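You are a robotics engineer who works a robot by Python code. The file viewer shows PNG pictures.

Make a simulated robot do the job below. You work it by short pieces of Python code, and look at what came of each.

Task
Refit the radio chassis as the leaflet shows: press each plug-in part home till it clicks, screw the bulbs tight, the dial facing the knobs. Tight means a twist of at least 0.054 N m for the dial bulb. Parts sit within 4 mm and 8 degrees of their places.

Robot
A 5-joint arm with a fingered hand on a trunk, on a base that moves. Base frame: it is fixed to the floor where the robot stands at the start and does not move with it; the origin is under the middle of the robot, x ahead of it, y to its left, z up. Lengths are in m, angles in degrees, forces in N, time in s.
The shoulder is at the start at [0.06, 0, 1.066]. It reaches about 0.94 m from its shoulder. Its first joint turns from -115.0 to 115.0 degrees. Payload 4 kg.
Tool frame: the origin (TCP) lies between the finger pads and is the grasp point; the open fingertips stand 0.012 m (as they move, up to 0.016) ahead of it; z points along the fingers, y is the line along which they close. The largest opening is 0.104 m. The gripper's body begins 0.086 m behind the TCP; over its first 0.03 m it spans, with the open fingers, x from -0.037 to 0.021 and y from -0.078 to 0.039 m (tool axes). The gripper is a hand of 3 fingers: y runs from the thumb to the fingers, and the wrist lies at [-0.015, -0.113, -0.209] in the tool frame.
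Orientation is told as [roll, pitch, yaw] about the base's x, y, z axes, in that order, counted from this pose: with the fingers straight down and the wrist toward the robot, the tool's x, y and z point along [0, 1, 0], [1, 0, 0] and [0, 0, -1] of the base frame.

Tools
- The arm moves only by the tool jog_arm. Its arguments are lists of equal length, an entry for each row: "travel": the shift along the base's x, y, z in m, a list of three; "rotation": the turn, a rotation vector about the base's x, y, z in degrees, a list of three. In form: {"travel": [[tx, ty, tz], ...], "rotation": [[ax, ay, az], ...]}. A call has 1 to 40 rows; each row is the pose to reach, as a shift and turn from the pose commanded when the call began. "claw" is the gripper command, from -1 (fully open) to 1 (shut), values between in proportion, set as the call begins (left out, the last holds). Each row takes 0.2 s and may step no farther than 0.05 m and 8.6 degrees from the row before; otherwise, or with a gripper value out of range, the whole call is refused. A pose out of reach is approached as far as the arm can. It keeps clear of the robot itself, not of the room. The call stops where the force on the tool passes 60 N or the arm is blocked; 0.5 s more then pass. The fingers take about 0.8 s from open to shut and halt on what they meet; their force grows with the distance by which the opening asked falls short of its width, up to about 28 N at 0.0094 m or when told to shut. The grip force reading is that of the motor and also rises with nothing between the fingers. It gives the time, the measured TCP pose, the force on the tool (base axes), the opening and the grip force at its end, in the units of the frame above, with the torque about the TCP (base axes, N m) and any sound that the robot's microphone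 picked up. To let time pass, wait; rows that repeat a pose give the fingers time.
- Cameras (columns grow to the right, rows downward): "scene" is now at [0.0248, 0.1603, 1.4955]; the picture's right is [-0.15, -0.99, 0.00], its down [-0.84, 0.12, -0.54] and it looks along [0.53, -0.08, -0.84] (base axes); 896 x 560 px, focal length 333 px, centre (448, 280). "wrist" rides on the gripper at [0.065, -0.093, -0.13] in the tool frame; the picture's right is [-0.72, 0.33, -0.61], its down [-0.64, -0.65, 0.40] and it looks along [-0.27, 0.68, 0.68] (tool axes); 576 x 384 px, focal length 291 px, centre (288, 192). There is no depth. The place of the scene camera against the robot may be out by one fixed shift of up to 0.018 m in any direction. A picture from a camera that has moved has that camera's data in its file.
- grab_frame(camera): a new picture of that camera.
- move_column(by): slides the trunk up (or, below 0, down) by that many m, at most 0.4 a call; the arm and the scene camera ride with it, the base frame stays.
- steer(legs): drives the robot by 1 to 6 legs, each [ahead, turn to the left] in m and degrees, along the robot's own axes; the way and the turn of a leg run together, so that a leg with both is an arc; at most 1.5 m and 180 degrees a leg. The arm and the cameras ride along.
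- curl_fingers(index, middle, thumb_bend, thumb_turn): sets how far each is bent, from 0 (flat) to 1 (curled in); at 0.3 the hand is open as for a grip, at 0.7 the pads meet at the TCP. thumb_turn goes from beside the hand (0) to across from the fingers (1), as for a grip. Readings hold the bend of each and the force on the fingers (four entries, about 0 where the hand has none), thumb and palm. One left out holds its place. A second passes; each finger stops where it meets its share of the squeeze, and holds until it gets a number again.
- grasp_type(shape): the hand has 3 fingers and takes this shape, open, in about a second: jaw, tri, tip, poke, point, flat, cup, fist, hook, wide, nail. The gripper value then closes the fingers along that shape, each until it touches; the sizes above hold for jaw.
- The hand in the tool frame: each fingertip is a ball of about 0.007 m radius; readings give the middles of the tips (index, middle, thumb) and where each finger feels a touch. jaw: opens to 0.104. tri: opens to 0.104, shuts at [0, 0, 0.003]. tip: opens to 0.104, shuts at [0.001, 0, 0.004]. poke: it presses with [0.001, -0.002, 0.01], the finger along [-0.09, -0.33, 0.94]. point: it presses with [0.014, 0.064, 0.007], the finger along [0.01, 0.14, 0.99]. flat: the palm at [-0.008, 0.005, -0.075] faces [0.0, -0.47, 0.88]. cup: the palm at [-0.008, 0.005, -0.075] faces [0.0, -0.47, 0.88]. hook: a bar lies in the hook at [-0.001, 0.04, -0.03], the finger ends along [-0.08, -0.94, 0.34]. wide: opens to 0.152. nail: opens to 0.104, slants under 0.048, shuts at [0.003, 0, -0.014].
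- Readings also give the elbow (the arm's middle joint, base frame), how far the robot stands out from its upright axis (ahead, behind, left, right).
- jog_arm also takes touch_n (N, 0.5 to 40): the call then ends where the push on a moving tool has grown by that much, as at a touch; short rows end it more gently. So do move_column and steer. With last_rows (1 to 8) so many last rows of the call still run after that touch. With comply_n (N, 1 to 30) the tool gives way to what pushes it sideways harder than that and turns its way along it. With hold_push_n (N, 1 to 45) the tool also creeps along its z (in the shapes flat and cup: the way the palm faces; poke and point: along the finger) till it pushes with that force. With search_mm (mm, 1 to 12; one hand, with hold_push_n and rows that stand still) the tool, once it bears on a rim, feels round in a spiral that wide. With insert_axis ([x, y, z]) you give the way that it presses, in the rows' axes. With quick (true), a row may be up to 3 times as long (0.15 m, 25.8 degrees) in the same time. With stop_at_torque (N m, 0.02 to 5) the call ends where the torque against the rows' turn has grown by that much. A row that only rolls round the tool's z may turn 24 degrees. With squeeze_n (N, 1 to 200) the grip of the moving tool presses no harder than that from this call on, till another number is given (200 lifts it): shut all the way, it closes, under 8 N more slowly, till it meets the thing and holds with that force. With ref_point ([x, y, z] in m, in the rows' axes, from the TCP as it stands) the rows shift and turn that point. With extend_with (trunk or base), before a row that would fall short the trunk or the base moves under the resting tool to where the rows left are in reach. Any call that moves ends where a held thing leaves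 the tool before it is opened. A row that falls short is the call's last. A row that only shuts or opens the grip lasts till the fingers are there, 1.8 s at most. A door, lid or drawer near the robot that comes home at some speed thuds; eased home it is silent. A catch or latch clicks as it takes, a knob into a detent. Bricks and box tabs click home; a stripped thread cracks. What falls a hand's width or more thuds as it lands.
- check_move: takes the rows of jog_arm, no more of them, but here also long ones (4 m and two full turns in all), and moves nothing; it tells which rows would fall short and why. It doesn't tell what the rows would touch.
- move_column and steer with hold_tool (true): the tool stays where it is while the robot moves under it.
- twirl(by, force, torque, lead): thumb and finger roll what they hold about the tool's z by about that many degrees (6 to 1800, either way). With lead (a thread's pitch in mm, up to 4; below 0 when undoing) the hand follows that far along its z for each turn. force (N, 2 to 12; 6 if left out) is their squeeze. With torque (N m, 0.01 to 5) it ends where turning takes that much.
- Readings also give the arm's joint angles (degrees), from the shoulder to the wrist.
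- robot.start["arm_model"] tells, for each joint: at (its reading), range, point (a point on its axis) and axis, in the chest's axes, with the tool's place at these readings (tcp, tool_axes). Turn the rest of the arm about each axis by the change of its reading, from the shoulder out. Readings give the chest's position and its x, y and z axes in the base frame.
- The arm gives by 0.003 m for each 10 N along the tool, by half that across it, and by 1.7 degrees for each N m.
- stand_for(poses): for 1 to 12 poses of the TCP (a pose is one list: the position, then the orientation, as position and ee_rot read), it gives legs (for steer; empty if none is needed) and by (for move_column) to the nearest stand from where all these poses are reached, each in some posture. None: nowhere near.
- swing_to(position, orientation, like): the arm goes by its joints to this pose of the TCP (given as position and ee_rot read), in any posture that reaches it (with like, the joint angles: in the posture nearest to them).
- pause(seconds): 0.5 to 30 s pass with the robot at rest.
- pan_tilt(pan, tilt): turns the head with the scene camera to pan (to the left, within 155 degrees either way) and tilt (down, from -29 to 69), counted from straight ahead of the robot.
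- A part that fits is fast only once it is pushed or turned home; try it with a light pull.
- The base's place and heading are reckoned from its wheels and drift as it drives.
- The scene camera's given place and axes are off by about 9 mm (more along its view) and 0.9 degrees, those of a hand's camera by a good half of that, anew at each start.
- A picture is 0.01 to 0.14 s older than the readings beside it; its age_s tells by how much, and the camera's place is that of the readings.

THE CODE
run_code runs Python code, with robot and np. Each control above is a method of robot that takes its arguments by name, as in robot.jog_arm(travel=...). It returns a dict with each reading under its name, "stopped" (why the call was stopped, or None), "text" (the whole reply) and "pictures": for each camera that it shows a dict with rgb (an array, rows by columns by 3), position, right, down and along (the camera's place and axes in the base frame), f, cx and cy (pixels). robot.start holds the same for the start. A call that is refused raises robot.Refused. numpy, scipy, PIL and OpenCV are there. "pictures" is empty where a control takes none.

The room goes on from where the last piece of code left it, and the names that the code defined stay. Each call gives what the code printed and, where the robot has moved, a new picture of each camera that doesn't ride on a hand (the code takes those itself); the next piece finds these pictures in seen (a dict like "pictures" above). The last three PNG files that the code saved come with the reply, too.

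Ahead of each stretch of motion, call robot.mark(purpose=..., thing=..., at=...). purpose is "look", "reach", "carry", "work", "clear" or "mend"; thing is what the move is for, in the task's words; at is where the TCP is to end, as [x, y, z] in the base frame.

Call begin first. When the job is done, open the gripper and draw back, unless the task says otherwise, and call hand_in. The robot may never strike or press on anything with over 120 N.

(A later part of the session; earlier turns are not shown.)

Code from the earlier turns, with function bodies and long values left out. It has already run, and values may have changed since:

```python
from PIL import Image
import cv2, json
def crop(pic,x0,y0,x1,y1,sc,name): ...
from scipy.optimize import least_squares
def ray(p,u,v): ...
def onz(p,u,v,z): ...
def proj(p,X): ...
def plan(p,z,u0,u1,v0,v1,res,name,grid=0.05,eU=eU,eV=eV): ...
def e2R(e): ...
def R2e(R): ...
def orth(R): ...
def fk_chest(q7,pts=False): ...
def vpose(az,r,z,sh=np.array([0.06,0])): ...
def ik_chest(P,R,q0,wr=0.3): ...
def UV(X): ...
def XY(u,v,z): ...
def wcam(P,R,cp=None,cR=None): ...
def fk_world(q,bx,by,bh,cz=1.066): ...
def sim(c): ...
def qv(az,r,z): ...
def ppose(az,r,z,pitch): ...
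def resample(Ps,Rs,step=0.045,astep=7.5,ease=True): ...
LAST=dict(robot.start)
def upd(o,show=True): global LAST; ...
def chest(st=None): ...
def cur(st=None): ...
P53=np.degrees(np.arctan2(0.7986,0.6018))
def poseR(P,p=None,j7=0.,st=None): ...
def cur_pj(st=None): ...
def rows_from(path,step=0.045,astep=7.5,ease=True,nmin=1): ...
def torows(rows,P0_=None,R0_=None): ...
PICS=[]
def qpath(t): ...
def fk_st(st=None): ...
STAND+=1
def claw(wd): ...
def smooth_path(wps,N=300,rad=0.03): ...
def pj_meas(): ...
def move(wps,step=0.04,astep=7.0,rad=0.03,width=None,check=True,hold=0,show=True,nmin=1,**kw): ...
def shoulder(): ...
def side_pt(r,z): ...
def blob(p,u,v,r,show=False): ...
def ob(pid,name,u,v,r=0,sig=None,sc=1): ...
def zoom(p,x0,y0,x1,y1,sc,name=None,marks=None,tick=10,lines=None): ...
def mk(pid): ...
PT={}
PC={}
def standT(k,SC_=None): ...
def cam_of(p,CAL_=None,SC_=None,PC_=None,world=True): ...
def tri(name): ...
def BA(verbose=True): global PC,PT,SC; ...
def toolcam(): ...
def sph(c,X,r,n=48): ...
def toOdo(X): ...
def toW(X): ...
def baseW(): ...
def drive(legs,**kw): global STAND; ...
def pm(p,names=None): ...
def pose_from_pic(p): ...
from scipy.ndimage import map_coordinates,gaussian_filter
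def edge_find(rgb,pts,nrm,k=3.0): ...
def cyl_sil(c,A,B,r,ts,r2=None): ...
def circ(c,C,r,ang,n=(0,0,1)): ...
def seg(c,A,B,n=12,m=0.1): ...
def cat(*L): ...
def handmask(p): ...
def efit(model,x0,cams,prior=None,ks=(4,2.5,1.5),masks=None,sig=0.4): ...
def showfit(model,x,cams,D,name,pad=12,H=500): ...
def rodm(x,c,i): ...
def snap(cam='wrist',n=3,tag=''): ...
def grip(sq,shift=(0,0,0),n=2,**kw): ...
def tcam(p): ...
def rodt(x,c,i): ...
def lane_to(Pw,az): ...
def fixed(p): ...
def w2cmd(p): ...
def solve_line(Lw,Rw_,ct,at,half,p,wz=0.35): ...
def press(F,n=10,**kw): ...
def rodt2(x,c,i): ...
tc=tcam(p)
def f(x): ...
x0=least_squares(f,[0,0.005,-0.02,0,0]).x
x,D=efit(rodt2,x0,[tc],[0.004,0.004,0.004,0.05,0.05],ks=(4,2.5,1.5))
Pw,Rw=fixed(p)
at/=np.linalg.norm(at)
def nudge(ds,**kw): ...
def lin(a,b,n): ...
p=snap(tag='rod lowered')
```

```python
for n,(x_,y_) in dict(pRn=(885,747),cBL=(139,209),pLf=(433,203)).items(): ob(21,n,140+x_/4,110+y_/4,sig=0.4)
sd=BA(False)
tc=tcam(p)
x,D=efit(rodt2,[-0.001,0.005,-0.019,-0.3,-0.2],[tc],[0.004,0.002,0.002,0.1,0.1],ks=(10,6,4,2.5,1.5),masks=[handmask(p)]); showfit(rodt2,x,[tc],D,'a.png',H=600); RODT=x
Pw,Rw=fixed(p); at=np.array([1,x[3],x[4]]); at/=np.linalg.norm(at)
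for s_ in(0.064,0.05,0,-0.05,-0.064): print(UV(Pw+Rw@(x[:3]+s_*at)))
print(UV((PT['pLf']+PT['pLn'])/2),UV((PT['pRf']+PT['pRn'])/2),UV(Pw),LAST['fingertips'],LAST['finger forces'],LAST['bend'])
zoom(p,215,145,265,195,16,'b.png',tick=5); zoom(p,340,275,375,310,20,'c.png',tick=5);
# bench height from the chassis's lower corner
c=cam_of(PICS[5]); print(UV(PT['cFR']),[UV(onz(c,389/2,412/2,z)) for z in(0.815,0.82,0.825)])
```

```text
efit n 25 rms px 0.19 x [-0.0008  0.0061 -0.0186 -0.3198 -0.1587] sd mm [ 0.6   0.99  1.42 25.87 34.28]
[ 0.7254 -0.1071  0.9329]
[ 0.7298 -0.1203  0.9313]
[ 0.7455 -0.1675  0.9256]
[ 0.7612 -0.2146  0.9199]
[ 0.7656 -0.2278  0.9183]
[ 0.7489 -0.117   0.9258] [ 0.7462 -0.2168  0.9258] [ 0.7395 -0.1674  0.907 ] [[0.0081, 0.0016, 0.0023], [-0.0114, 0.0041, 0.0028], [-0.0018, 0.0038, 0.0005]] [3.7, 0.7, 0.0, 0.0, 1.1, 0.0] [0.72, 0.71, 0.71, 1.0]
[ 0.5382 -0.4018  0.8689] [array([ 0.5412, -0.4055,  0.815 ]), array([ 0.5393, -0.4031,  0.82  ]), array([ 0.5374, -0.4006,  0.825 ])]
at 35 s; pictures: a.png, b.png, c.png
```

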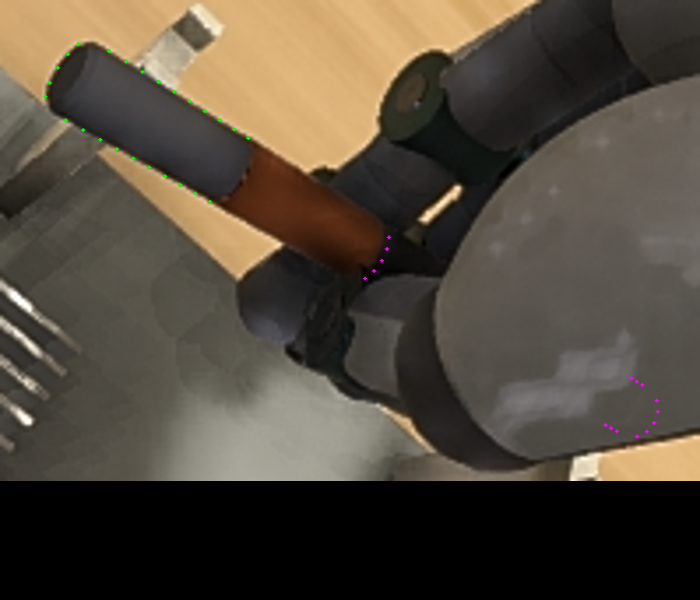

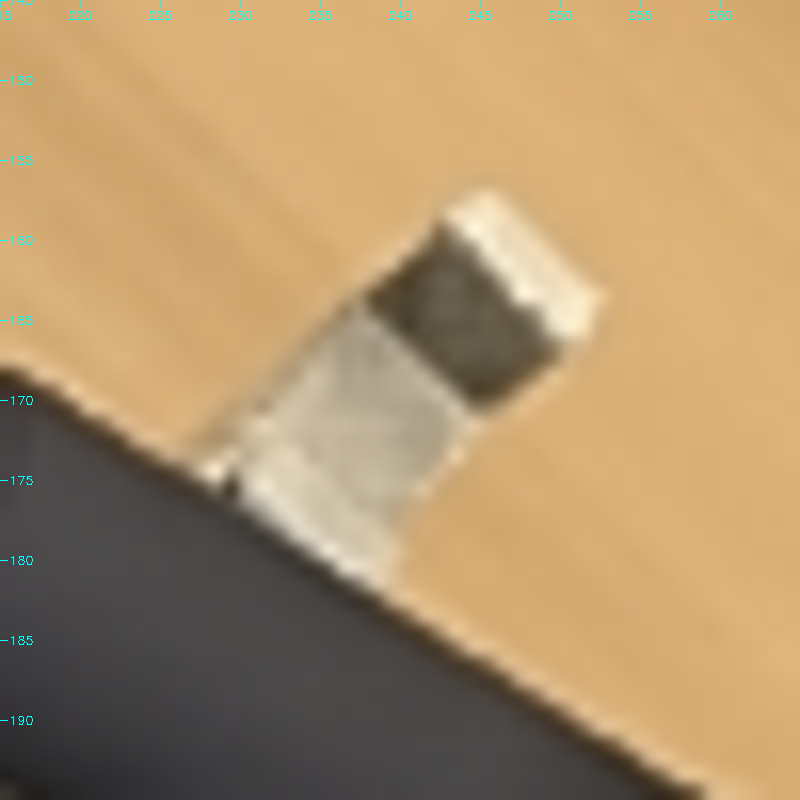

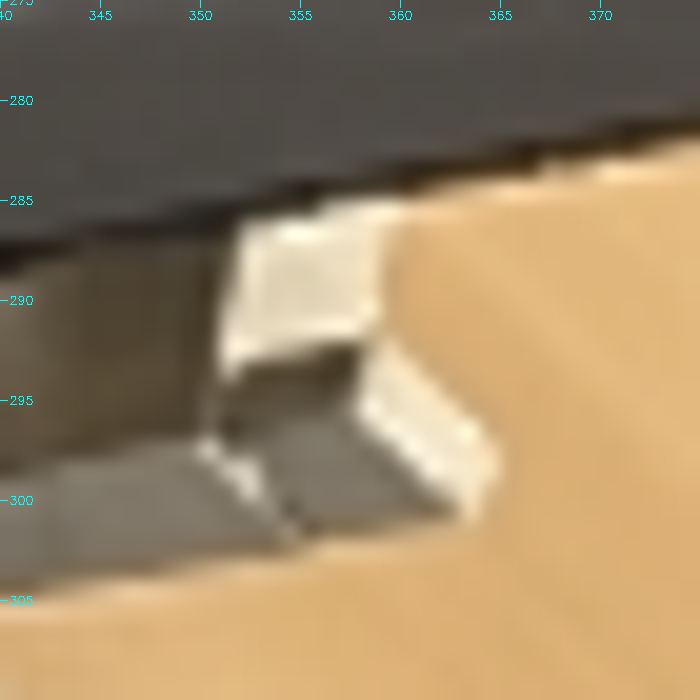

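```python
f_,dR=w2cmd(PICS[21])
P_,R_=cur(); p0,j0=pj_meas()
robot.mark(purpose='mend',thing='aerial rod: set it on the bench to grip it afresh',at=f_(XY(0.86,-0.167,0.835)).tolist())
move([(P_+[0,0,0.035],P53,j0),(f_(XY(0.86,-0.167,0.942)),P53,j0/2),f_(XY(0.86,-0.167,0.848))],step=0.022,rad=0.03)
o=nudge(lin((0,0,0),(0,0,-0.02),10),touch_n=2.5)
p=snap(tag='rod at bench'); print(p['id'],UV(fixed(p)[0]),LAST['fingertips'],LAST['finger forces'])
zoom(p,100,110,420,384,3.5,'b.png',tick=20,marks=pm(p));
```

```text
t 37.8 P [0.8647, 0.1625, 0.847] e [0.0, -0.2, 19.5] F [0.2, 0.5, -0.6] T [-0.04, 0.01, -0.01] w 0.0 g 24.0 stop: None {'touch': [[0.0077, 0.0084, -0.0187], [-0.0152, 0.0163, -0.014], [0.0017, 0.0, -0.0197]], "joints allow a turn about the tool's z of": [0.0, 0.0]}
   err mm [ 0.5  1.9 -1.3] rot [ 0.06 -0.19  0.11]
t 40.5 P [0.8643, 0.1623, 0.8309] e [0.0, -0.2, 19.5] F [-0.3, 1.4, 1.1] T [-0.01, 0.02, 0.01] w 0.0 g 24.1 stop: stopped in row 10: the force on the tool changed by as much as was asked; the commanded pose now lies on the row's line, as far along as the tool got {'touch': [[0.0075, 0.0085, -0.0185], [-0.0152, 0.016, -0.014], [0.0029, -0.0005, -0.0202]], "joints allow a turn about the tool's z of": [0.0, 0.0], 'stopped in row 10': "the force on the tool changed by as much as was asked; the commanded pose now lies on the row's line, as far along as the tool got"}
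22 [ 0.8613 -0.1657  0.829 ] [[0.0074, 0.0006, 0.0022], [-0.0121, 0.0037, 0.0028], [-0.0027, 0.0048, -0.0012]] [5.8, 0.8, 0.1, 0.0, 3.2, 0.1]
at 40 s; pictures: scene, b.png
```

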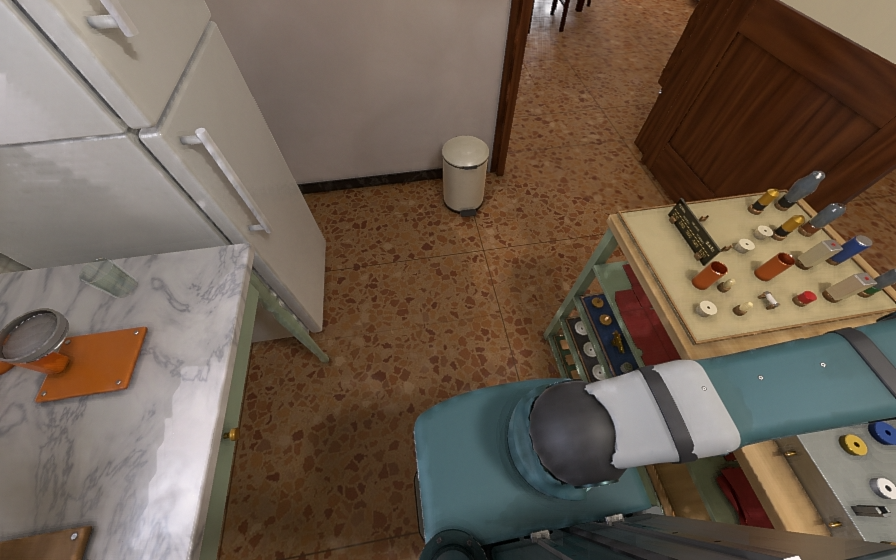

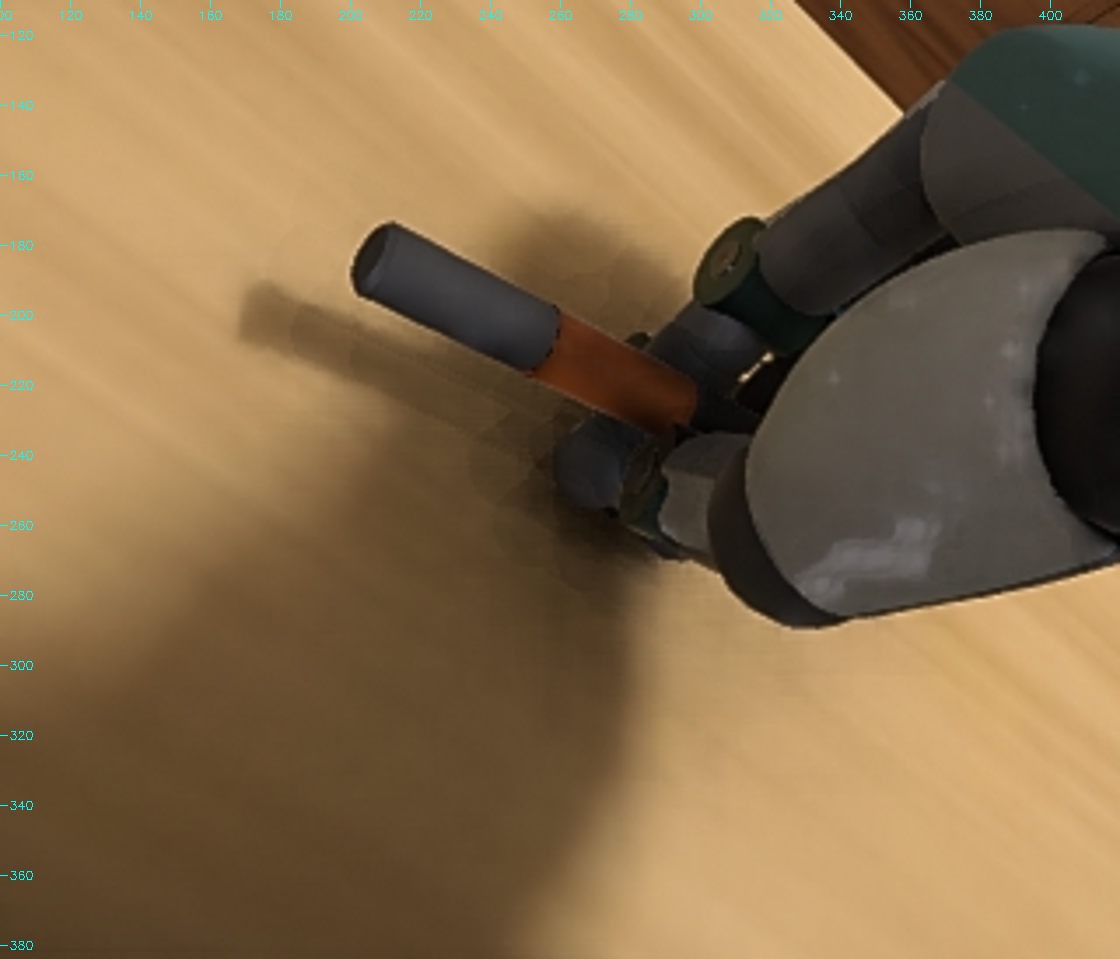

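```python
nudge([(0,0,0.002)]*3,claw=claw(0.007))
nudge([(0,0,0.0)]*3,claw=claw(0.016))
p=snap(tag='rod on bench'); print(p['id'],UV(fixed(p)[0]),LAST['fingertips'],LAST['finger forces'])
zoom(p,100,110,420,384,3.5,'b.png',tick=20,marks=pm(p));
```

```text
t 41.4 P [0.864, 0.1617, 0.832] e [-0.1, -0.2, 19.5] F [-0.1, 0.5, 0.2] T [-0.02, 0.0, 0.01] w 0.0038 g 0.1 stop: None {'mean force': [-0.11, -0.42, -0.09], "joints allow a turn about the tool's z of": [0.0, 0.0]}
t 42.5 P [0.864, 0.1618, 0.8322] e [-0.1, -0.2, 19.5] F [-0.8, -0.2, -0.2] T [0.01, -0.01, 0.02] w 0.0149 g 0.0 stop: None {'mean force': [-0.03, -0.02, -0.04], "joints allow a turn about the tool's z of": [0.0, 0.0]}
23 [ 0.8613 -0.1672  0.8313] [[0.0055, 0.0148, 0.0036], [-0.0107, 0.015, 0.0034], [-0.0003, -0.0156, 0.0031]] [0.0, 0.1, 0.0, 0.1, 0.1, 0.0]
at 43 s; pictures: scene, b.png
```

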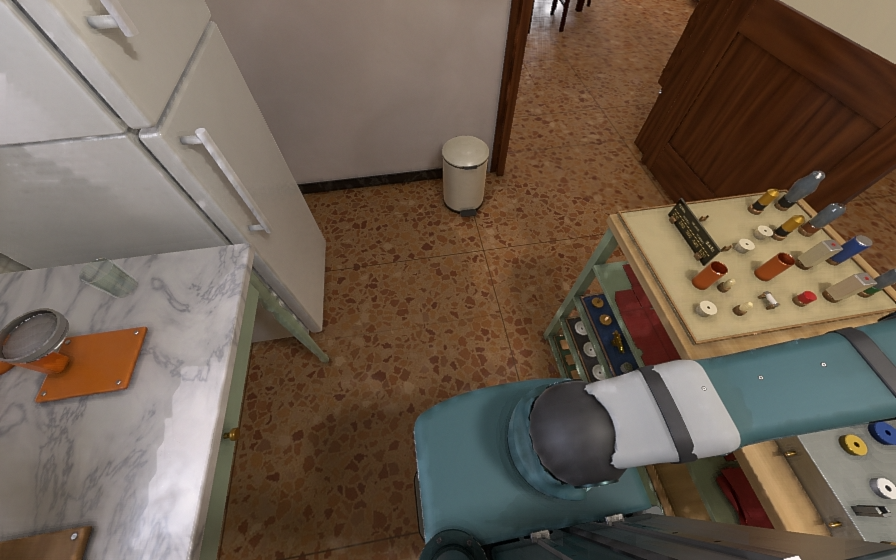

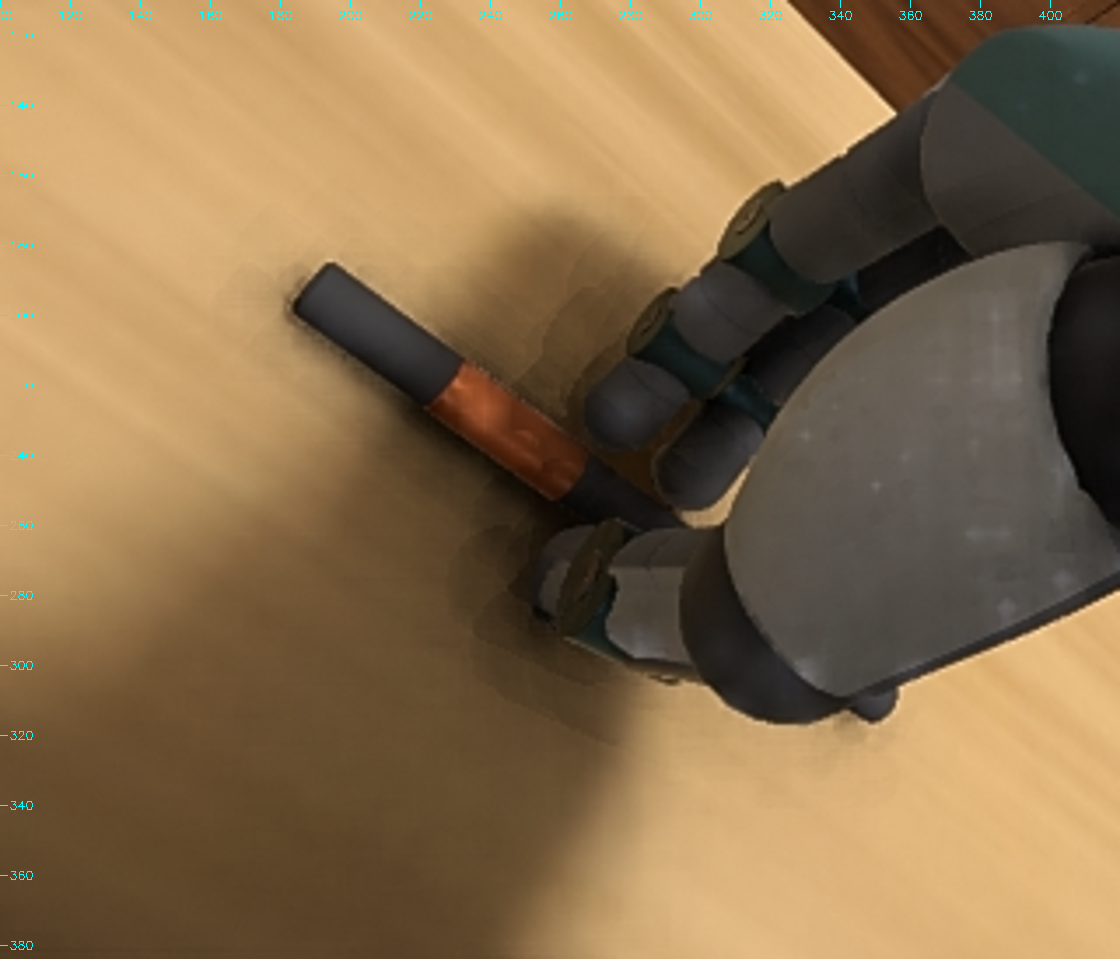

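```python
tc=tcam(p)
x,D=efit(rodt,[0.0,0.0,0.005,-0.06,0.0],[tc],[0.004,0.004,0.002,0.1,0.02],ks=(6,4,2.5,1.5))
nudge([(0,x[0]+0.0025,0)])
o=grip(10,n=1)
print(LAST['width'],LAST['grip_force'])
if LAST['grip_force']<8: upd(robot.pause(seconds=0.5))
f_,dR=w2cmd(PICS[21])
P_,R_=cur()
robot.mark(purpose='carry',thing='aerial rod',at=f_(XY(0.7475,-0.165,0.928)).tolist())
move([P_+[0,0,0.115],f_(XY(0.7475,-0.1645,0.944))],step=0.03,rad=0.04)
p=snap(tag='rod over again'); print(p['id'],UV(fixed(p)[0]),LAST['fingertips'],LAST['finger forces'])
tc=tcam(p)
x,D=efit(rodt,[-0.0025,0.0005,0.0045,0.0,0.0],[tc],[0.004,0.001,0.002,0.1,0.03],ks=(6,4,2.5,1.5)); RODT=x
showfit(rodt,x,[tc],D,'a.png',H=600)
zoom(p,140,130,380,370,4,'b.png',tick=20,marks=pm(p));
```

```text
efit n 40 rms px 0.18 x [-0.0023  0.0013  0.0076 -0.0441  0.0136] sd mm [0.09 0.18 0.26 2.62 3.81]
t 42.8 P [0.864, 0.1618, 0.8322] e [-0.1, -0.2, 19.5] F [0.2, -0.5, 0.9] T [-0.04, 0.0, 0.02] w 0.0149 g 0.1 stop: None {"joints allow a turn about the tool's z of": [0.0, 0.0]}
t 44.1 P [0.8646, 0.1625, 0.8325] e [-0.1, -0.2, 19.5] F [-1.1, 0.0, 2.1] T [-0.01, 0.04, 0.0] w 0.0035 g 4.8 stop: None {'mean force': [-0.11, 0.11, 0.86], 'touch': [[0.0059, 0.0027, 0.0065], [-0.0124, 0.0037, 0.0067], [0.0001, -0.0054, 0.0066]], "joints allow a turn about the tool's z of": [0.0, 0.0]}
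   fingers [2.6, 2.2, 0.1, 0.1, 5.3, 0.0] [[0.0059, 0.0077, 0.0044], [-0.0106, 0.0086, 0.0033], [0.0005, -0.0102, 0.0032]] {'touch': [[0.0059, 0.0027, 0.0065], [-0.0124, 0.0037, 0.0067], [0.0001, -0.0054, 0.0066]]}
0.0035 4.8
t 44.6 P [0.8645, 0.1625, 0.8324] e [-0.1, -0.2, 19.5] F [-0.5, 0.2, 2.5] T [-0.05, 0.04, 0.01] w 0.0035 g 4.8 stop: None {'mean force': [-0.16, -0.32, 2.41], 'touch': [[0.0056, 0.0029, 0.0068], [-0.012, 0.0049, 0.0066], [-0.0005, -0.0046, 0.0061]]}
t 45.6 P [0.8646, 0.1622, 0.8541] e [0.0, -0.1, 19.5] F [0.7, 0.0, -0.7] T [-0.03, 0.04, 0.01] w 0.0 g 9.1 stop: stopped in row 3: the held thing left the tool; the commanded pose is now the measured one {"joints allow a turn about the tool's z of": [0.0, 0.0], 'stopped in row 3': 'the held thing left the tool; the commanded pose is now the measured one'}
   err mm [106.1  40.  -90.2] rot [ 0.02 -0.09  0.1 ]
24 [ 0.8598 -0.1656  0.8523] [[0.0063, 0.0041, 0.004], [-0.0108, 0.0043, 0.0043], [-0.0004, -0.0072, 0.0039]] [0.0, 0.1, 0.0, 0.1, 0.0, 0.0]
  efit n 4 rms px 0.47 x [-0.007   0.0006  0.004  -0.092   0.0039] sd mm [ 0.76  0.8   1.36 50.75 29.6 ]
at 48 s; pictures: scene, a.png, b.png
```

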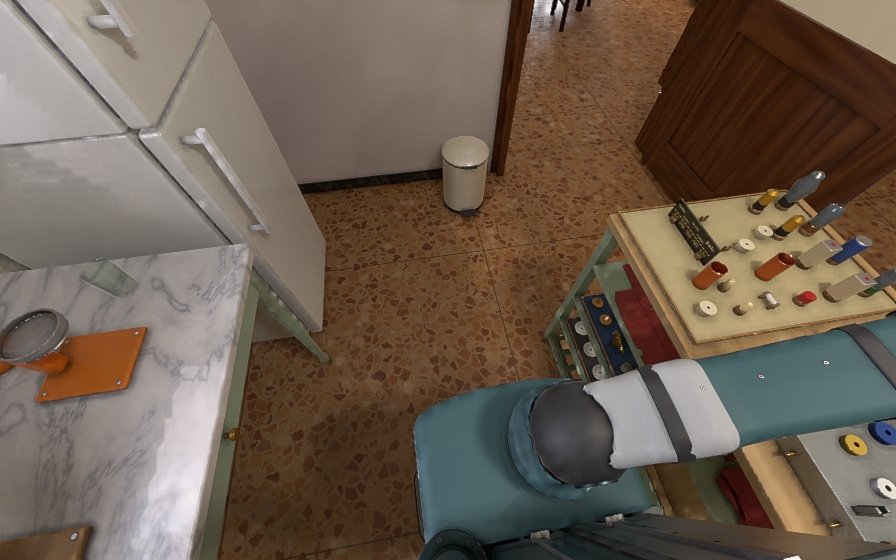

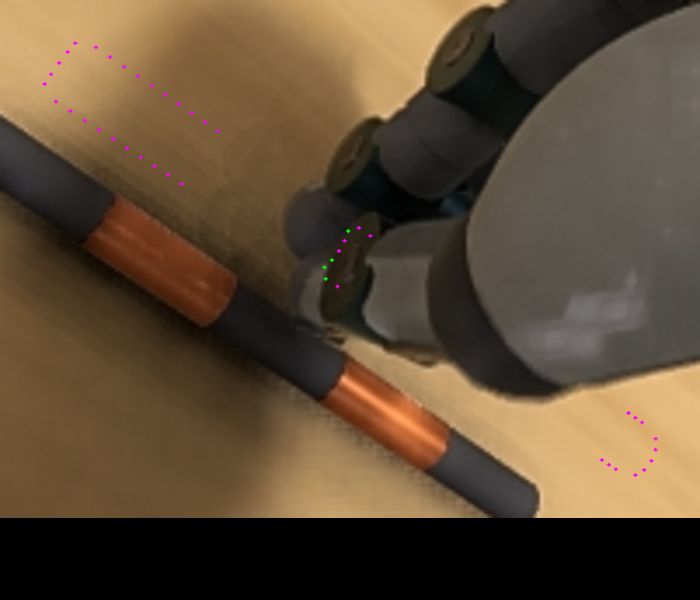

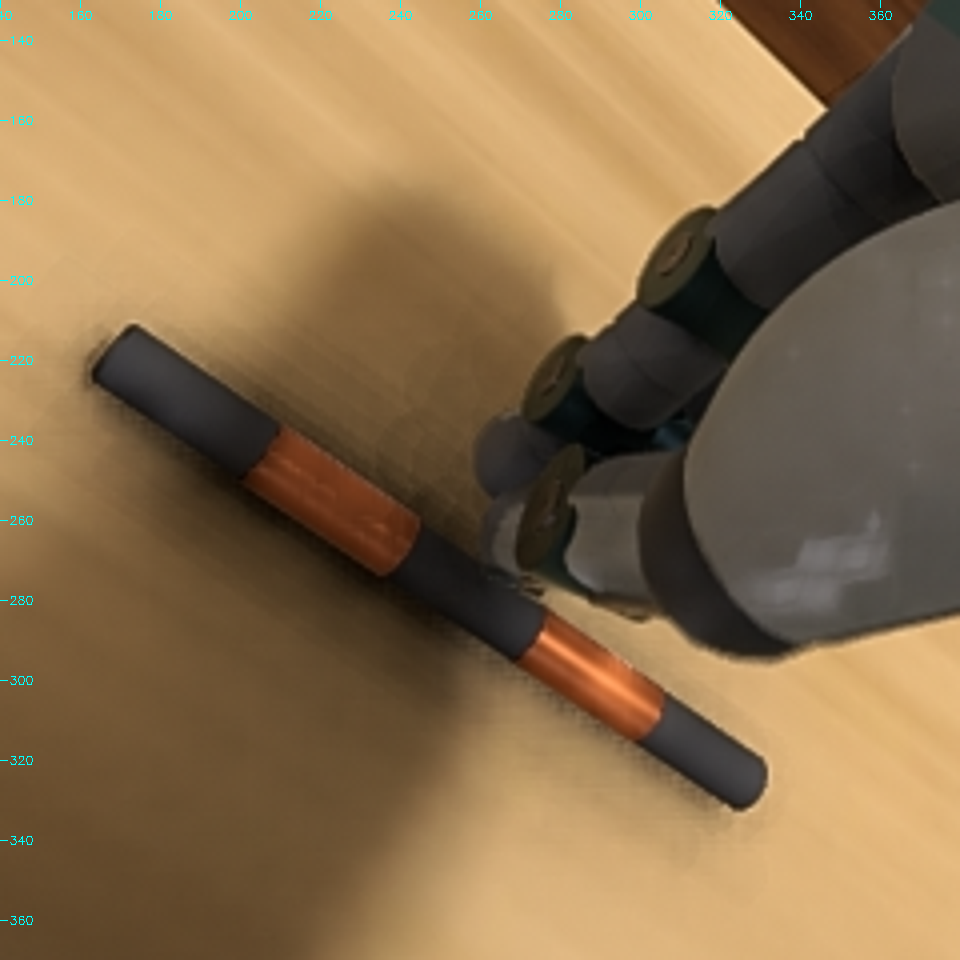

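```python
x,D=efit(rodt,[-0.002,0.001,0.0286,-0.04,0.0],[tc],[0.004,0.004,0.001,0.1,0.005],ks=(6,4,2.5,1.5))
Pw,Rw=fixed(p); rc=Pw+Rw@x[:3]; print(UV(rc))
f_,dR=w2cmd(p)
tg=f_(rc)+cur()[1]@np.array([0.0025,0,0]); 
robot.mark(purpose='mend',thing='aerial rod: grip it lower',at=(tg+[0,0,0.005]).tolist())
move([tg+[0,0,0.024],tg+[0,0,0.010]],step=0.005,rad=0.005,width=0.022)
press(3,n=4)
o=grip(14,n=2,hold_push_n=3)
p=snap(tag='rod regrip'); print(p['id'],UV(fixed(p)[0]))
tc=tcam(p)
x,D=efit(rodt,[-0.0025,0.0005,0.0055,0.0,0.0],[tc],[0.004,0.001,0.002,0.1,0.03],ks=(6,4,2.5,1.5)); RODT=x
showfit(rodt,x,[tc],D,'a.png',H=600);
```

```text
efit n 11 rms px 0.46 x [ 0.0005 -0.0006  0.028  -0.0135  0.0025] sd mm [0.34 0.41 0.69 3.52 4.54]
[ 0.8593 -0.1651  0.8243]
t 50.8 P [0.8632, 0.1654, 0.8367] e [0.1, -0.1, 19.6] F [0.1, 0.5, 0.0] T [-0.03, 0.0, 0.0] w 0.0215 g 0.2 stop: None {"joints allow a turn about the tool's z of": [0.0, 0.0]}
   err mm [0.8 1.3 2.4] rot [ 0.13 -0.09 -0.17]
t 51.8 P [0.8636, 0.1654, 0.8323] e [0.1, -0.1, 19.6] F [-0.3, -0.5, 2.5] T [0.01, 0.03, -0.05] w 0.0213 g 0.1 stop: None {'mean force': [-0.18, 0.13, 0.65], 'touch': [None, None, [0.0018, -0.0191, 0.0104]], "joints allow a turn about the tool's z of": [0.0, 0.0]}
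   fingers [0.0, 0.0, 0.0, 0.1, 1.7, 0.1]
t 53.6 P [0.8635, 0.1655, 0.8322] e [0.1, -0.1, 19.7] F [-0.3, -0.1, 3.3] T [0.0, 0.06, 0.01] w 0.0039 g 4.6 stop: None {'mean force': [0.2, -0.09, 2.39], 'touch': [[0.0053, -0.0011, 0.0063], [-0.0104, 0.0001, 0.0066], [0.0001, -0.0106, 0.0063]], "joints allow a turn about the tool's z of": [0.0, 0.0]}
   fingers [1.6, 3.1, 0.1, 0.1, 5.0, 0.1] [[0.0056, 0.0037, 0.0041], [-0.0107, 0.0046, 0.0043], [-0.0006, -0.0144, 0.0025]] {'touch': [[0.0053, -0.0011, 0.0063], [-0.0104, 0.0001, 0.0066], [0.0001, -0.0106, 0.0063]]}
25 [ 0.8592 -0.1619  0.832 ]
  efit n 22 rms px 0.43 x [-0.0074  0.0002  0.0062  0.0714 -0.0152] sd mm [ 0.63  0.72  1.14  6.85 10.49]
at 54 s; pictures: scene, a.png
```

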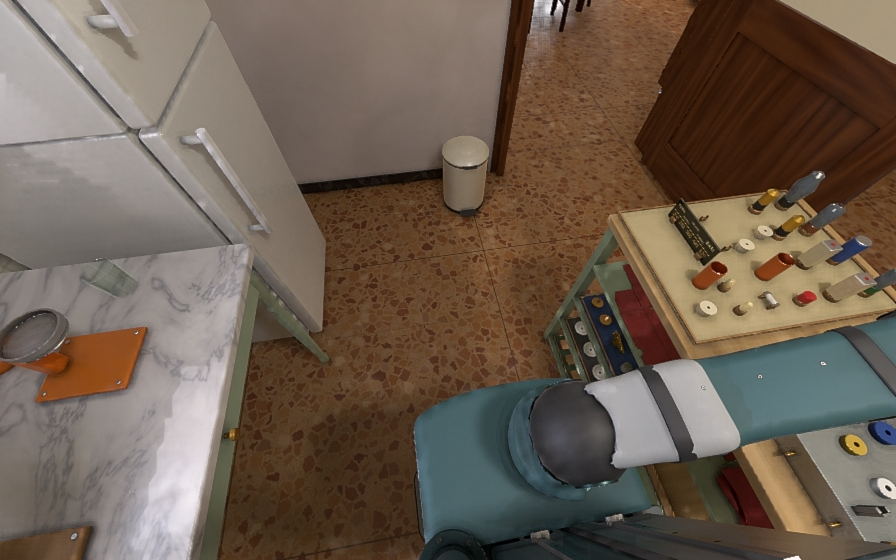

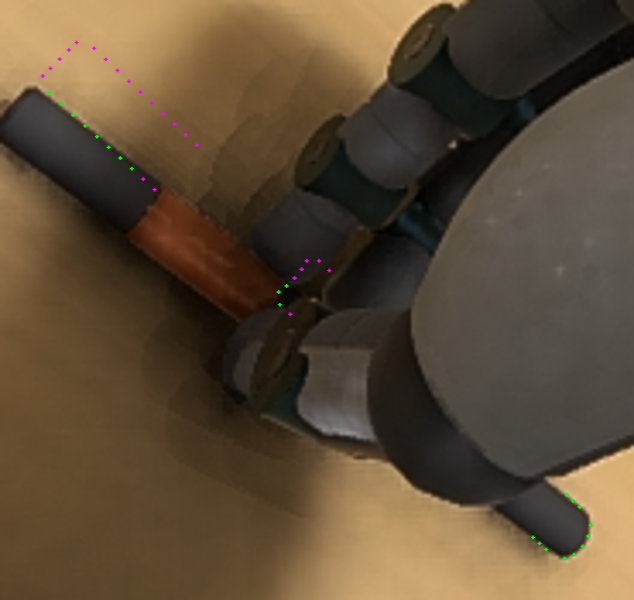

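```python
nudge([(0,0,0.001),(0,0,0.002),(0,0,0.006),(-0.002,0,0.012),(-0.004,0,0.016)],claw=claw(0.026))
o=upd(robot.grasp_type(shape='nail')); print(o['fingertips'],o['bend'])
o=upd(robot.jog_arm(travel=[[0,0,0]],rotation=[[0,0,0]],claw=claw(0.022))); print(o['fingertips'],o['bend'])
p=snap(tag='nail'); print(p['id'],UV(fixed(p)[0]))
tc=tcam(p)
x,D=efit(rodt,[-0.002,-0.001,0.0238,-0.03,0.0],[tc],[0.004,0.004,0.001,0.1,0.005],ks=(8,6,4,2.5,1.5),masks=[handmask(p)])
showfit(rodt,x,[tc],D,'a.png',H=600)
zoom(p,100,100,420,384,3.5,'b.png',tick=20,lines=[(sph(toolcam(),T,0.007),(0,255,0)) for T in LAST['fingertips']]);
```

```text
t 55.0 P [0.8586, 0.1634, 0.8468] e [0.1, -0.1, 19.6] F [-1.0, -0.4, 0.1] T [0.0, -0.02, -0.02] w 0.0268 g 0.2 stop: None {"joints allow a turn about the tool's z of": [0.0, 0.0]}
t 55.9 P [0.8587, 0.1635, 0.8466] e [0.1, -0.1, 19.6] F [-0.9, -0.5, -0.3] T [-0.02, -0.04, -0.05] w 0.0931 g 0.2 stop: None 
[[0.0, 0.0538, 0.0034], [-0.0089, -0.0039, -0.0453], [-0.0001, -0.0581, 0.002]] [0.32, 0.92, 0.35, 0.98]
t 58.6 P [0.8587, 0.1635, 0.8466] e [0.1, -0.1, 19.6] F [-0.1, 0.6, -0.1] T [0.0, 0.0, 0.0] w 0.0212 g 0.0 stop: None {'mean force': [-0.06, -0.15, 0.1], "joints allow a turn about the tool's z of": [0.0, 0.0]}
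[[0.0024, 0.0183, -0.0135], [-0.009, -0.0035, -0.0483], [0.002, -0.0177, -0.0151]] [0.72, 0.93, 0.5, 1.0]
26 [ 0.8549 -0.164   0.8453]
  efit n 29 rms px 0.18 x [-0.0061 -0.0007  0.0224 -0.0214 -0.0011] sd mm [0.11 0.36 0.43 6.11 4.92]
at 59 s; pictures: scene, a.png, b.png
```

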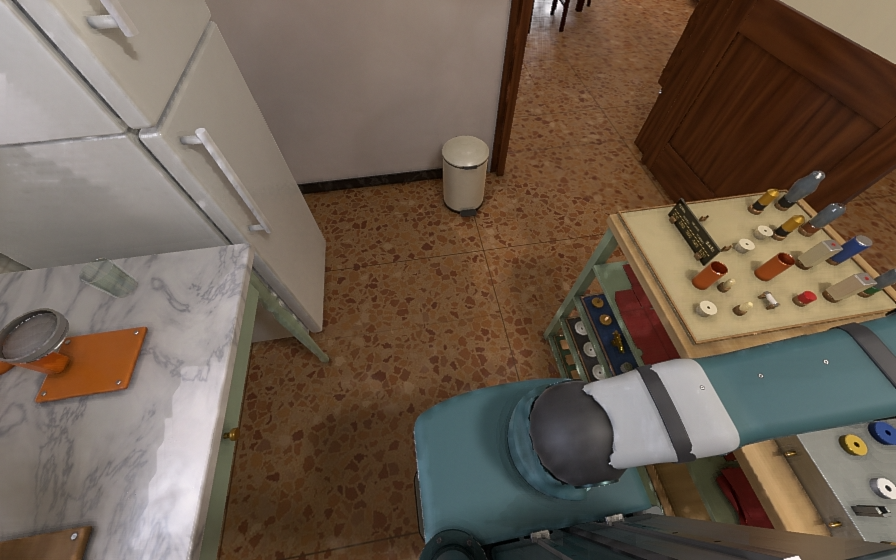

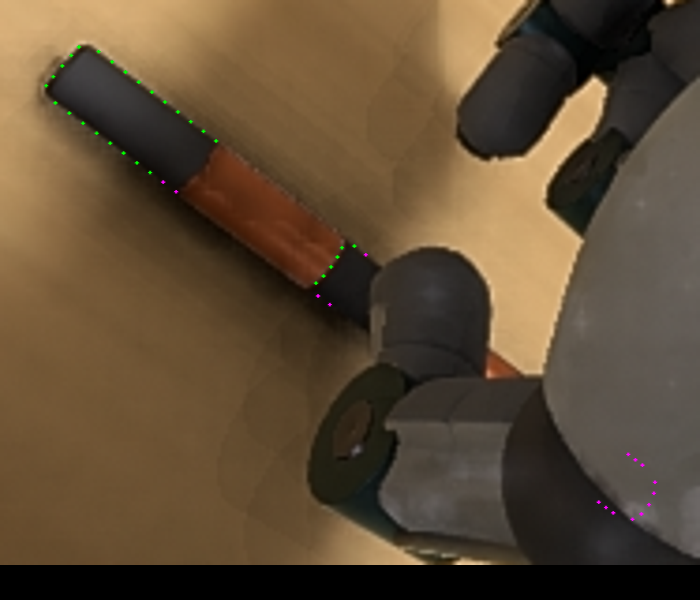

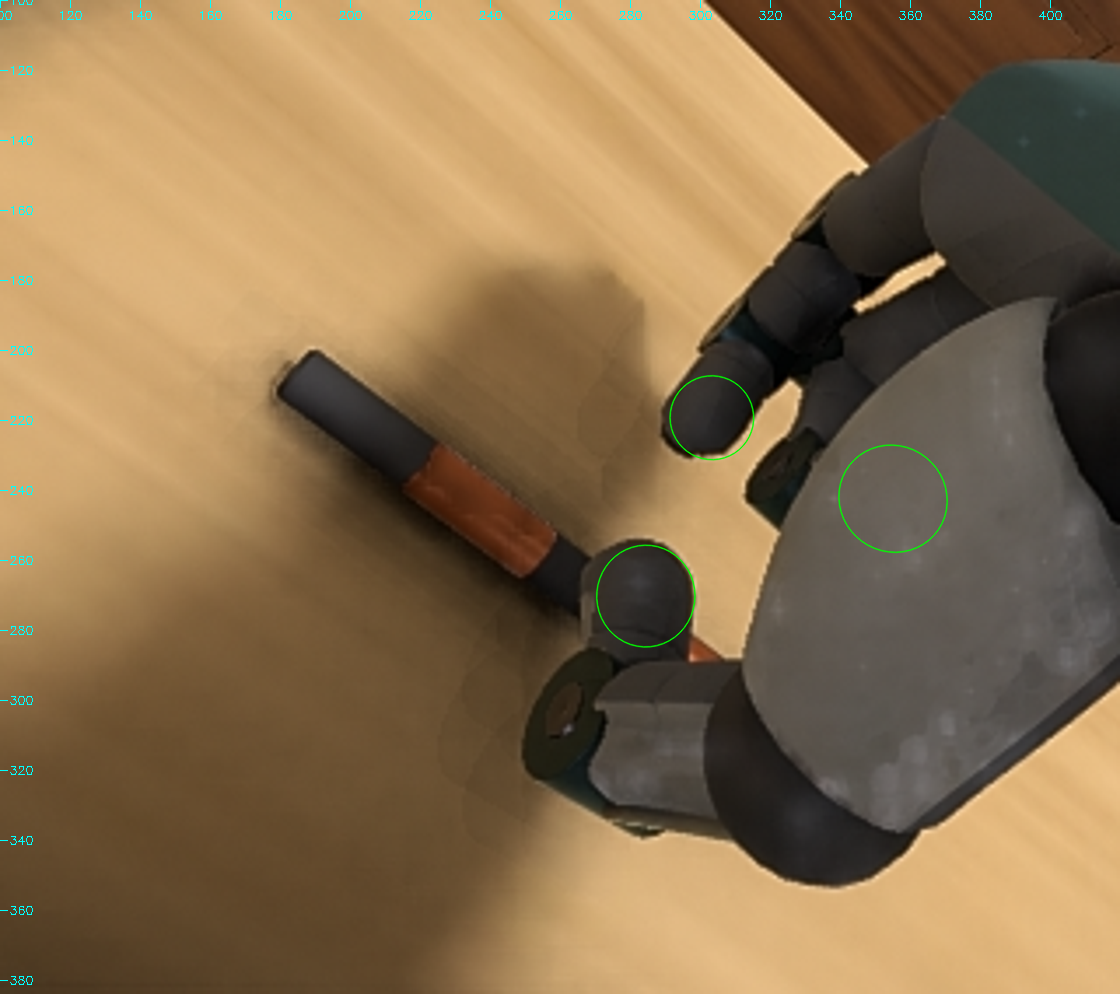

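```python
P_,R_=cur(); tg=P_+R_@np.array([x[0]-0.0024,x[1]-0.0003,0])
move([tg+[0,0,-0.012],tg+[0,0,-0.030]],step=0.009,rad=0.008)
press(3,n=5)
o=grip(6,n=2,hold_push_n=3)
o=nudge(lin((0,0,0),(0,0,0.024),3)); print(o['finger forces'],o['fingertips'])
p=snap(tag='nail lifted'); print(p['id'],UV(fixed(p)[0]))
zoom(p,100,100,420,384,3.5,'b.png',tick=20,lines=[(sph(toolcam(),T,0.007),(0,255,0)) for T in LAST['fingertips']]);
```

```text
t 60.1 P [0.8617, 0.1555, 0.8182] e [-0.1, 0.0, 19.4] F [0.6, 0.1, 0.0] T [0.01, -0.01, 0.02] w 0.0214 g 0.0 stop: None {"joints allow a turn about the tool's z of": [0.0, 0.0]}
   err mm [1.  2.8 2.9] rot [-0.1  -0.04  0.41]
t 61.5 P [0.8616, 0.1553, 0.8125] e [-0.1, -0.1, 19.4] F [-0.1, -0.8, 3.6] T [0.03, 0.03, -0.03] w 0.0223 g 0.0 stop: None {'mean force': [-0.09, -0.23, 1.34], 'touch': [[0.0063, 0.0137, -0.0066], None, [0.0024, -0.0181, -0.0069]], "joints allow a turn about the tool's z of": [0.0, 0.0]}
   fingers [2.0, 0.0, 0.0, 0.0, 0.8, 0.0]
t 62.4 P [0.8621, 0.1556, 0.8126] e [-0.2, -0.1, 19.4] F [0.5, 0.0, 2.2] T [0.01, -0.01, 0.01] w 0.0112 g 0.1 stop: None {'mean force': [1.18, 0.36, 3.41], 'touch': [[0.0061, 0.0147, -0.0063], None, None], "joints allow a turn about the tool's z of": [0.0, 0.0]}
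   fingers [3.4, 0.0, 0.1, 0.1, 0.0, 0.0] [[0.0026, 0.0098, -0.0136], [-0.0092, -0.0037, -0.0467], [0.0025, -0.015, -0.0151]] {'touch': [[0.0061, 0.0147, -0.0063], None, None]}
t 63.8 P [0.8614, 0.1566, 0.8352] e [-0.2, 0.0, 19.4] F [0.7, -0.8, -1.2] T [0.03, 0.01, 0.01] w 0.0027 g 6.3 stop: None {'touch': [[0.0034, 0.0002, -0.011], None, [0.0028, -0.0079, -0.0114]], "joints allow a turn about the tool's z of": [0.0, 0.0]}
[6.0, 0.1, 0.0, 0.0, 5.6, 0.0] [[0.004, 0.0069, -0.0133], [-0.0089, -0.0028, -0.0552], [0.0031, -0.0128, -0.0154]]
27 [ 0.8544 -0.1707  0.8346]
at 64 s; pictures: scene, b.png
```

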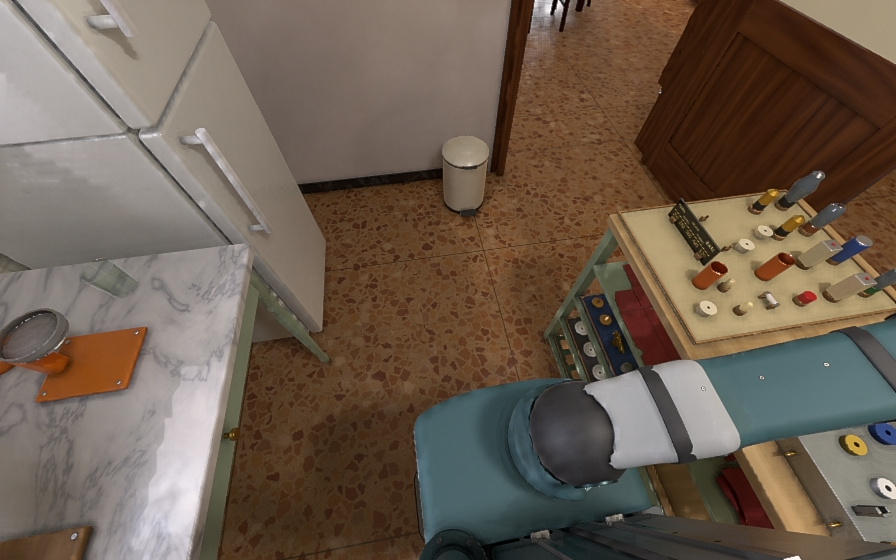

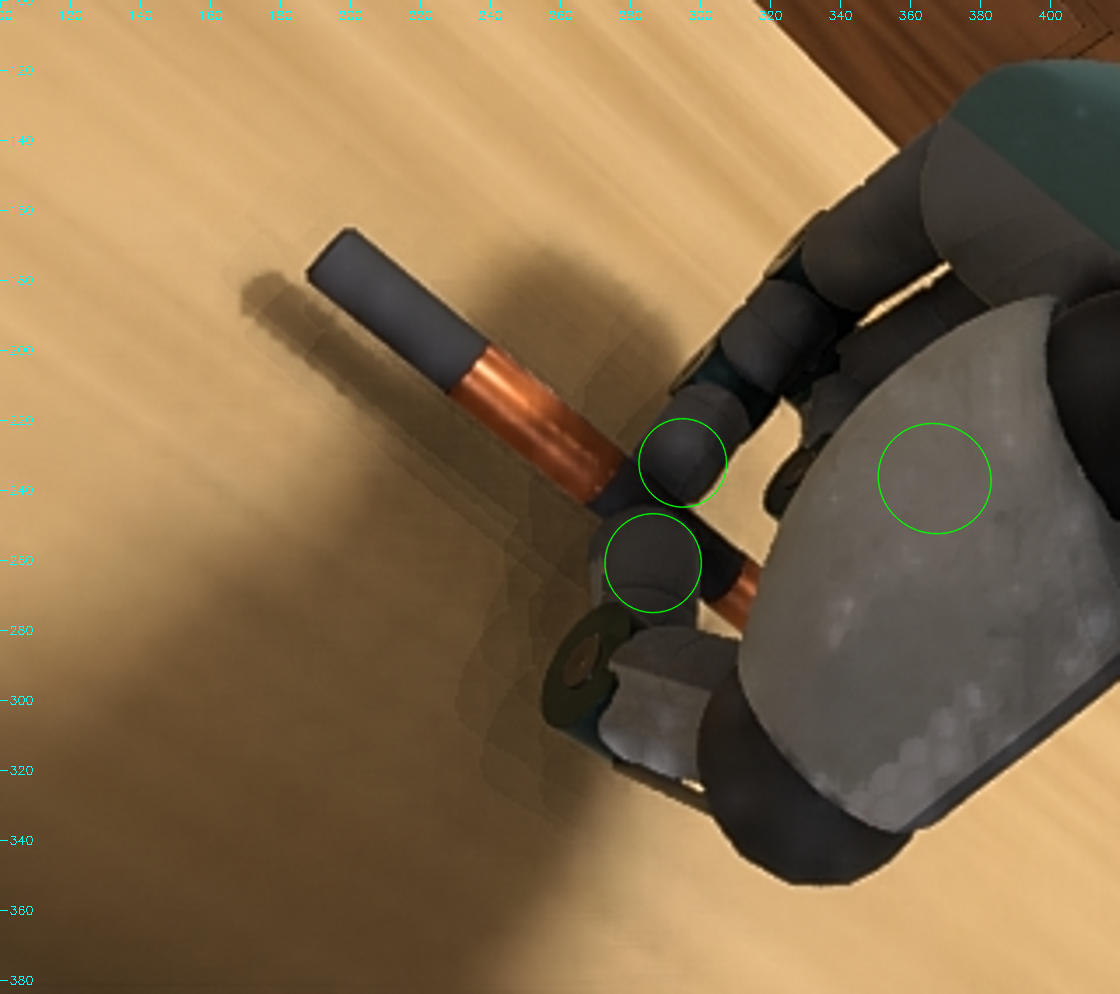

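```python
def rodt3(x,c,i):
    a=np.array([1,x[3],x[4]]); a/=np.linalg.norm(a); A=x[:3]+a*0.0643; B=x[:3]-a*0.0643
    return cat(cyl_sil(c,A,B,0.005,np.r_[np.linspace(0.02,0.2,10),0.54,0.56,0.58]),cyl_sil(c,A,B,0.0054,np.linspace(0.23,0.38,8)),circ(c,A,0.005,[-50,-25,0,25,50],a) if (c['position']-A)@a<0 else circ(c,A,0.005,[130,155,180,205,230],a),circ(c,x[:3]+a*0.012,0.0054,[-40,-20,0,20,40],a),circ(c,x[:3]-a*0.012,0.0054,[-40,-20,0,20,40],a))
tc=tcam(p)
x,D=efit(rodt3,[0.001,-0.004,-0.0105,0.0,0.0],[tc],[0.004,0.001,0.001,0.1,0.05],ks=(8,6,4,2.5,1.5)); RODT=x
showfit(rodt3,x,[tc],D,'a.png',H=600)
Lw=(PT['pLf']+PT['pLn'])/2; Rw_=(PT['pRf']+PT['pRn'])/2
at=np.array([1,RODT[3],RODT[4]]); at/=np.linalg.norm(at)
sol=solve_line(Lw,Rw_,RODT[:3],at,0.05,PICS[21],wz=0.6); print(sol,cur()[0])
```

```text
efit n 54 rms px 0.39 x [ 0.0025 -0.0053 -0.0129  0.089   0.1158] sd mm [ 0.11  0.26  0.33  8.71 11.55]
  j7 -4.10  end errors mm [ 2.15  0.06 -7.86]
[ 0.7653  0.1193  0.9133 -4.0959] [0.8607 0.1547 0.8346]
at 64 s; pictures: a.png
```

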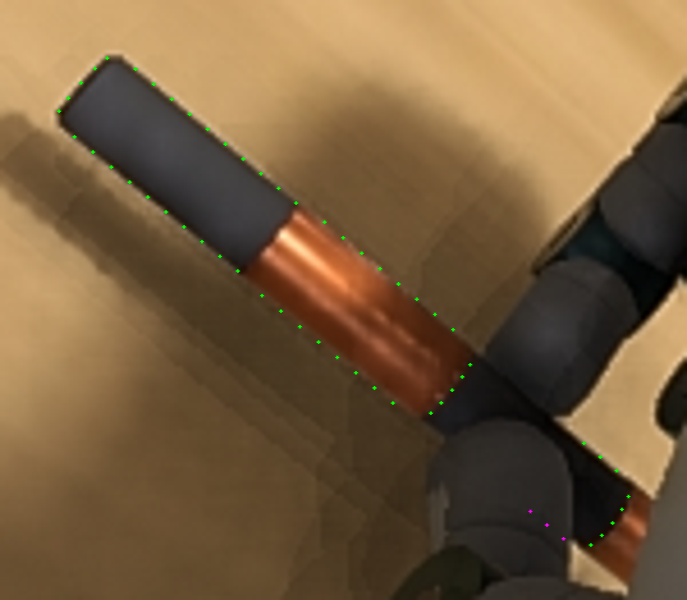

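```python
def ring(c,C,r,a):
    return circ(c,C,r,[-45,-30,-15,0,15,30,45],a)
def rodfull(x,c,k,both=True,mid=True):
    a=np.array([1,x[3],x[4]]); a/=np.linalg.norm(a); A=x[:3]+a*0.0643; B=x[:3]-a*0.0643
    L=[cyl_sil(c,A,B,k[0],np.linspace(0.02,0.19,12)),cyl_sil(c,A,B,k[1],np.linspace(0.23,0.36,8)),circ(c,A,k[0],[-50,-25,0,25,50],a) if (c['position']-A)@a<0 else circ(c,A,k[0],[130,155,180,205,230],a),
       ring(c,x[:3]+a*k[2],k[1],a),ring(c,x[:3]+a*k[3],k[1],a)]
    if both: L+=[cyl_sil(c,A,B,k[0],np.linspace(0.955,0.985,3)),circ(c,B,k[0],[-50,-25,0,25,50],a)]
    if mid: L+=[ring(c,x[:3]-a*k[3],k[1],a)]
    return cat(*L)
cs=[tcam(PICS[i]) for i in(16,17,18)]
m=lambda x,c,i: rodfull(x[4+5*i:9+5*i],c,x[:4],True,False)
xk,D=efit(m,[0.005,0.0052,0.037,0.012,0.0022,0.0006,0.0034,-0.0131,0.0185,0.0001,0.0004,0.0036,0.0179,0.009,0.0002,0.0011,0.0039,0.0538,0.0141],cs,[0.001,0.001,0.003,0.003]+[0.002,0.002,0.002,0.05,0.05]*3)
KR=xk[:4]
m2=lambda x,c,i: rodfull(x,c,KR,False,True)
x,D=efit(m2,[0.0025,-0.004,-0.011,0.03,0.03],[tc],[0.004,0.002,0.002,0.1,0.1],ks=(5,4,2.5,1.5)); RODT=x
showfit(m2,x,[tc],D,'a.png',H=600);
```

```text
efit n 208 rms px 0.15 x [ 0.0049  0.005   0.0384  0.012   0.0024  0.0017  0.0025 -0.0142  0.015   0.0002  0.0014  0.0025  0.0133  0.0004  0.0003  0.0014  0.0026  0.05    0.0091] sd mm [ 0.04  0.05  0.22  0.31  0.09  0.46  0.65  6.93 10.39  0.09  0.47  0.67  7.09 10.13  0.09  0.45  0.63  7.32 10.26]
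  efit n 66 rms px 0.31 x [ 0.0022 -0.0051 -0.0133  0.0618  0.0906] sd mm [0.07 0.18 0.21 6.5  8.54]
at 64 s; pictures: a.png
```

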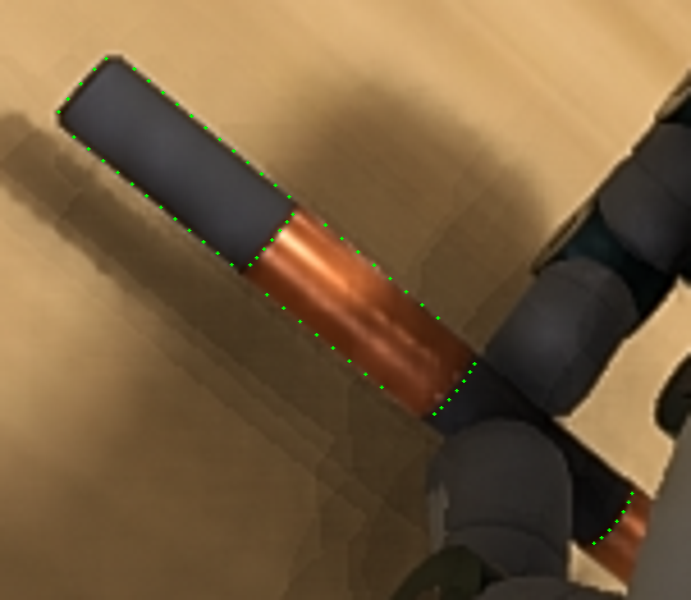

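```python
c=cam_of(p)
im=plan(c,0.819,0.82,0.90,-0.19,-0.07,0.0001,'a.png',grid=0.01)
g=cv2.cvtColor(im,cv2.COLOR_RGB2GRAY).astype(float); g=np.clip((g-gaussian_filter(g,60))*5+128,0,255).astype(np.uint8)
Image.fromarray(g).save('b.png')
Pw,Rw=fixed(p); at=np.array([1,x[3],x[4]]); at/=np.linalg.norm(at)
for s_ in(0.0643,0,-0.0643): print(UV(Pw+Rw@(x[:3]+s_*at)))
```

```text
[ 0.8554 -0.1045  0.8419]
[ 0.8493 -0.1682  0.8479]
[ 0.8432 -0.2319  0.854 ]
at 64 s; pictures: a.png, b.png
```

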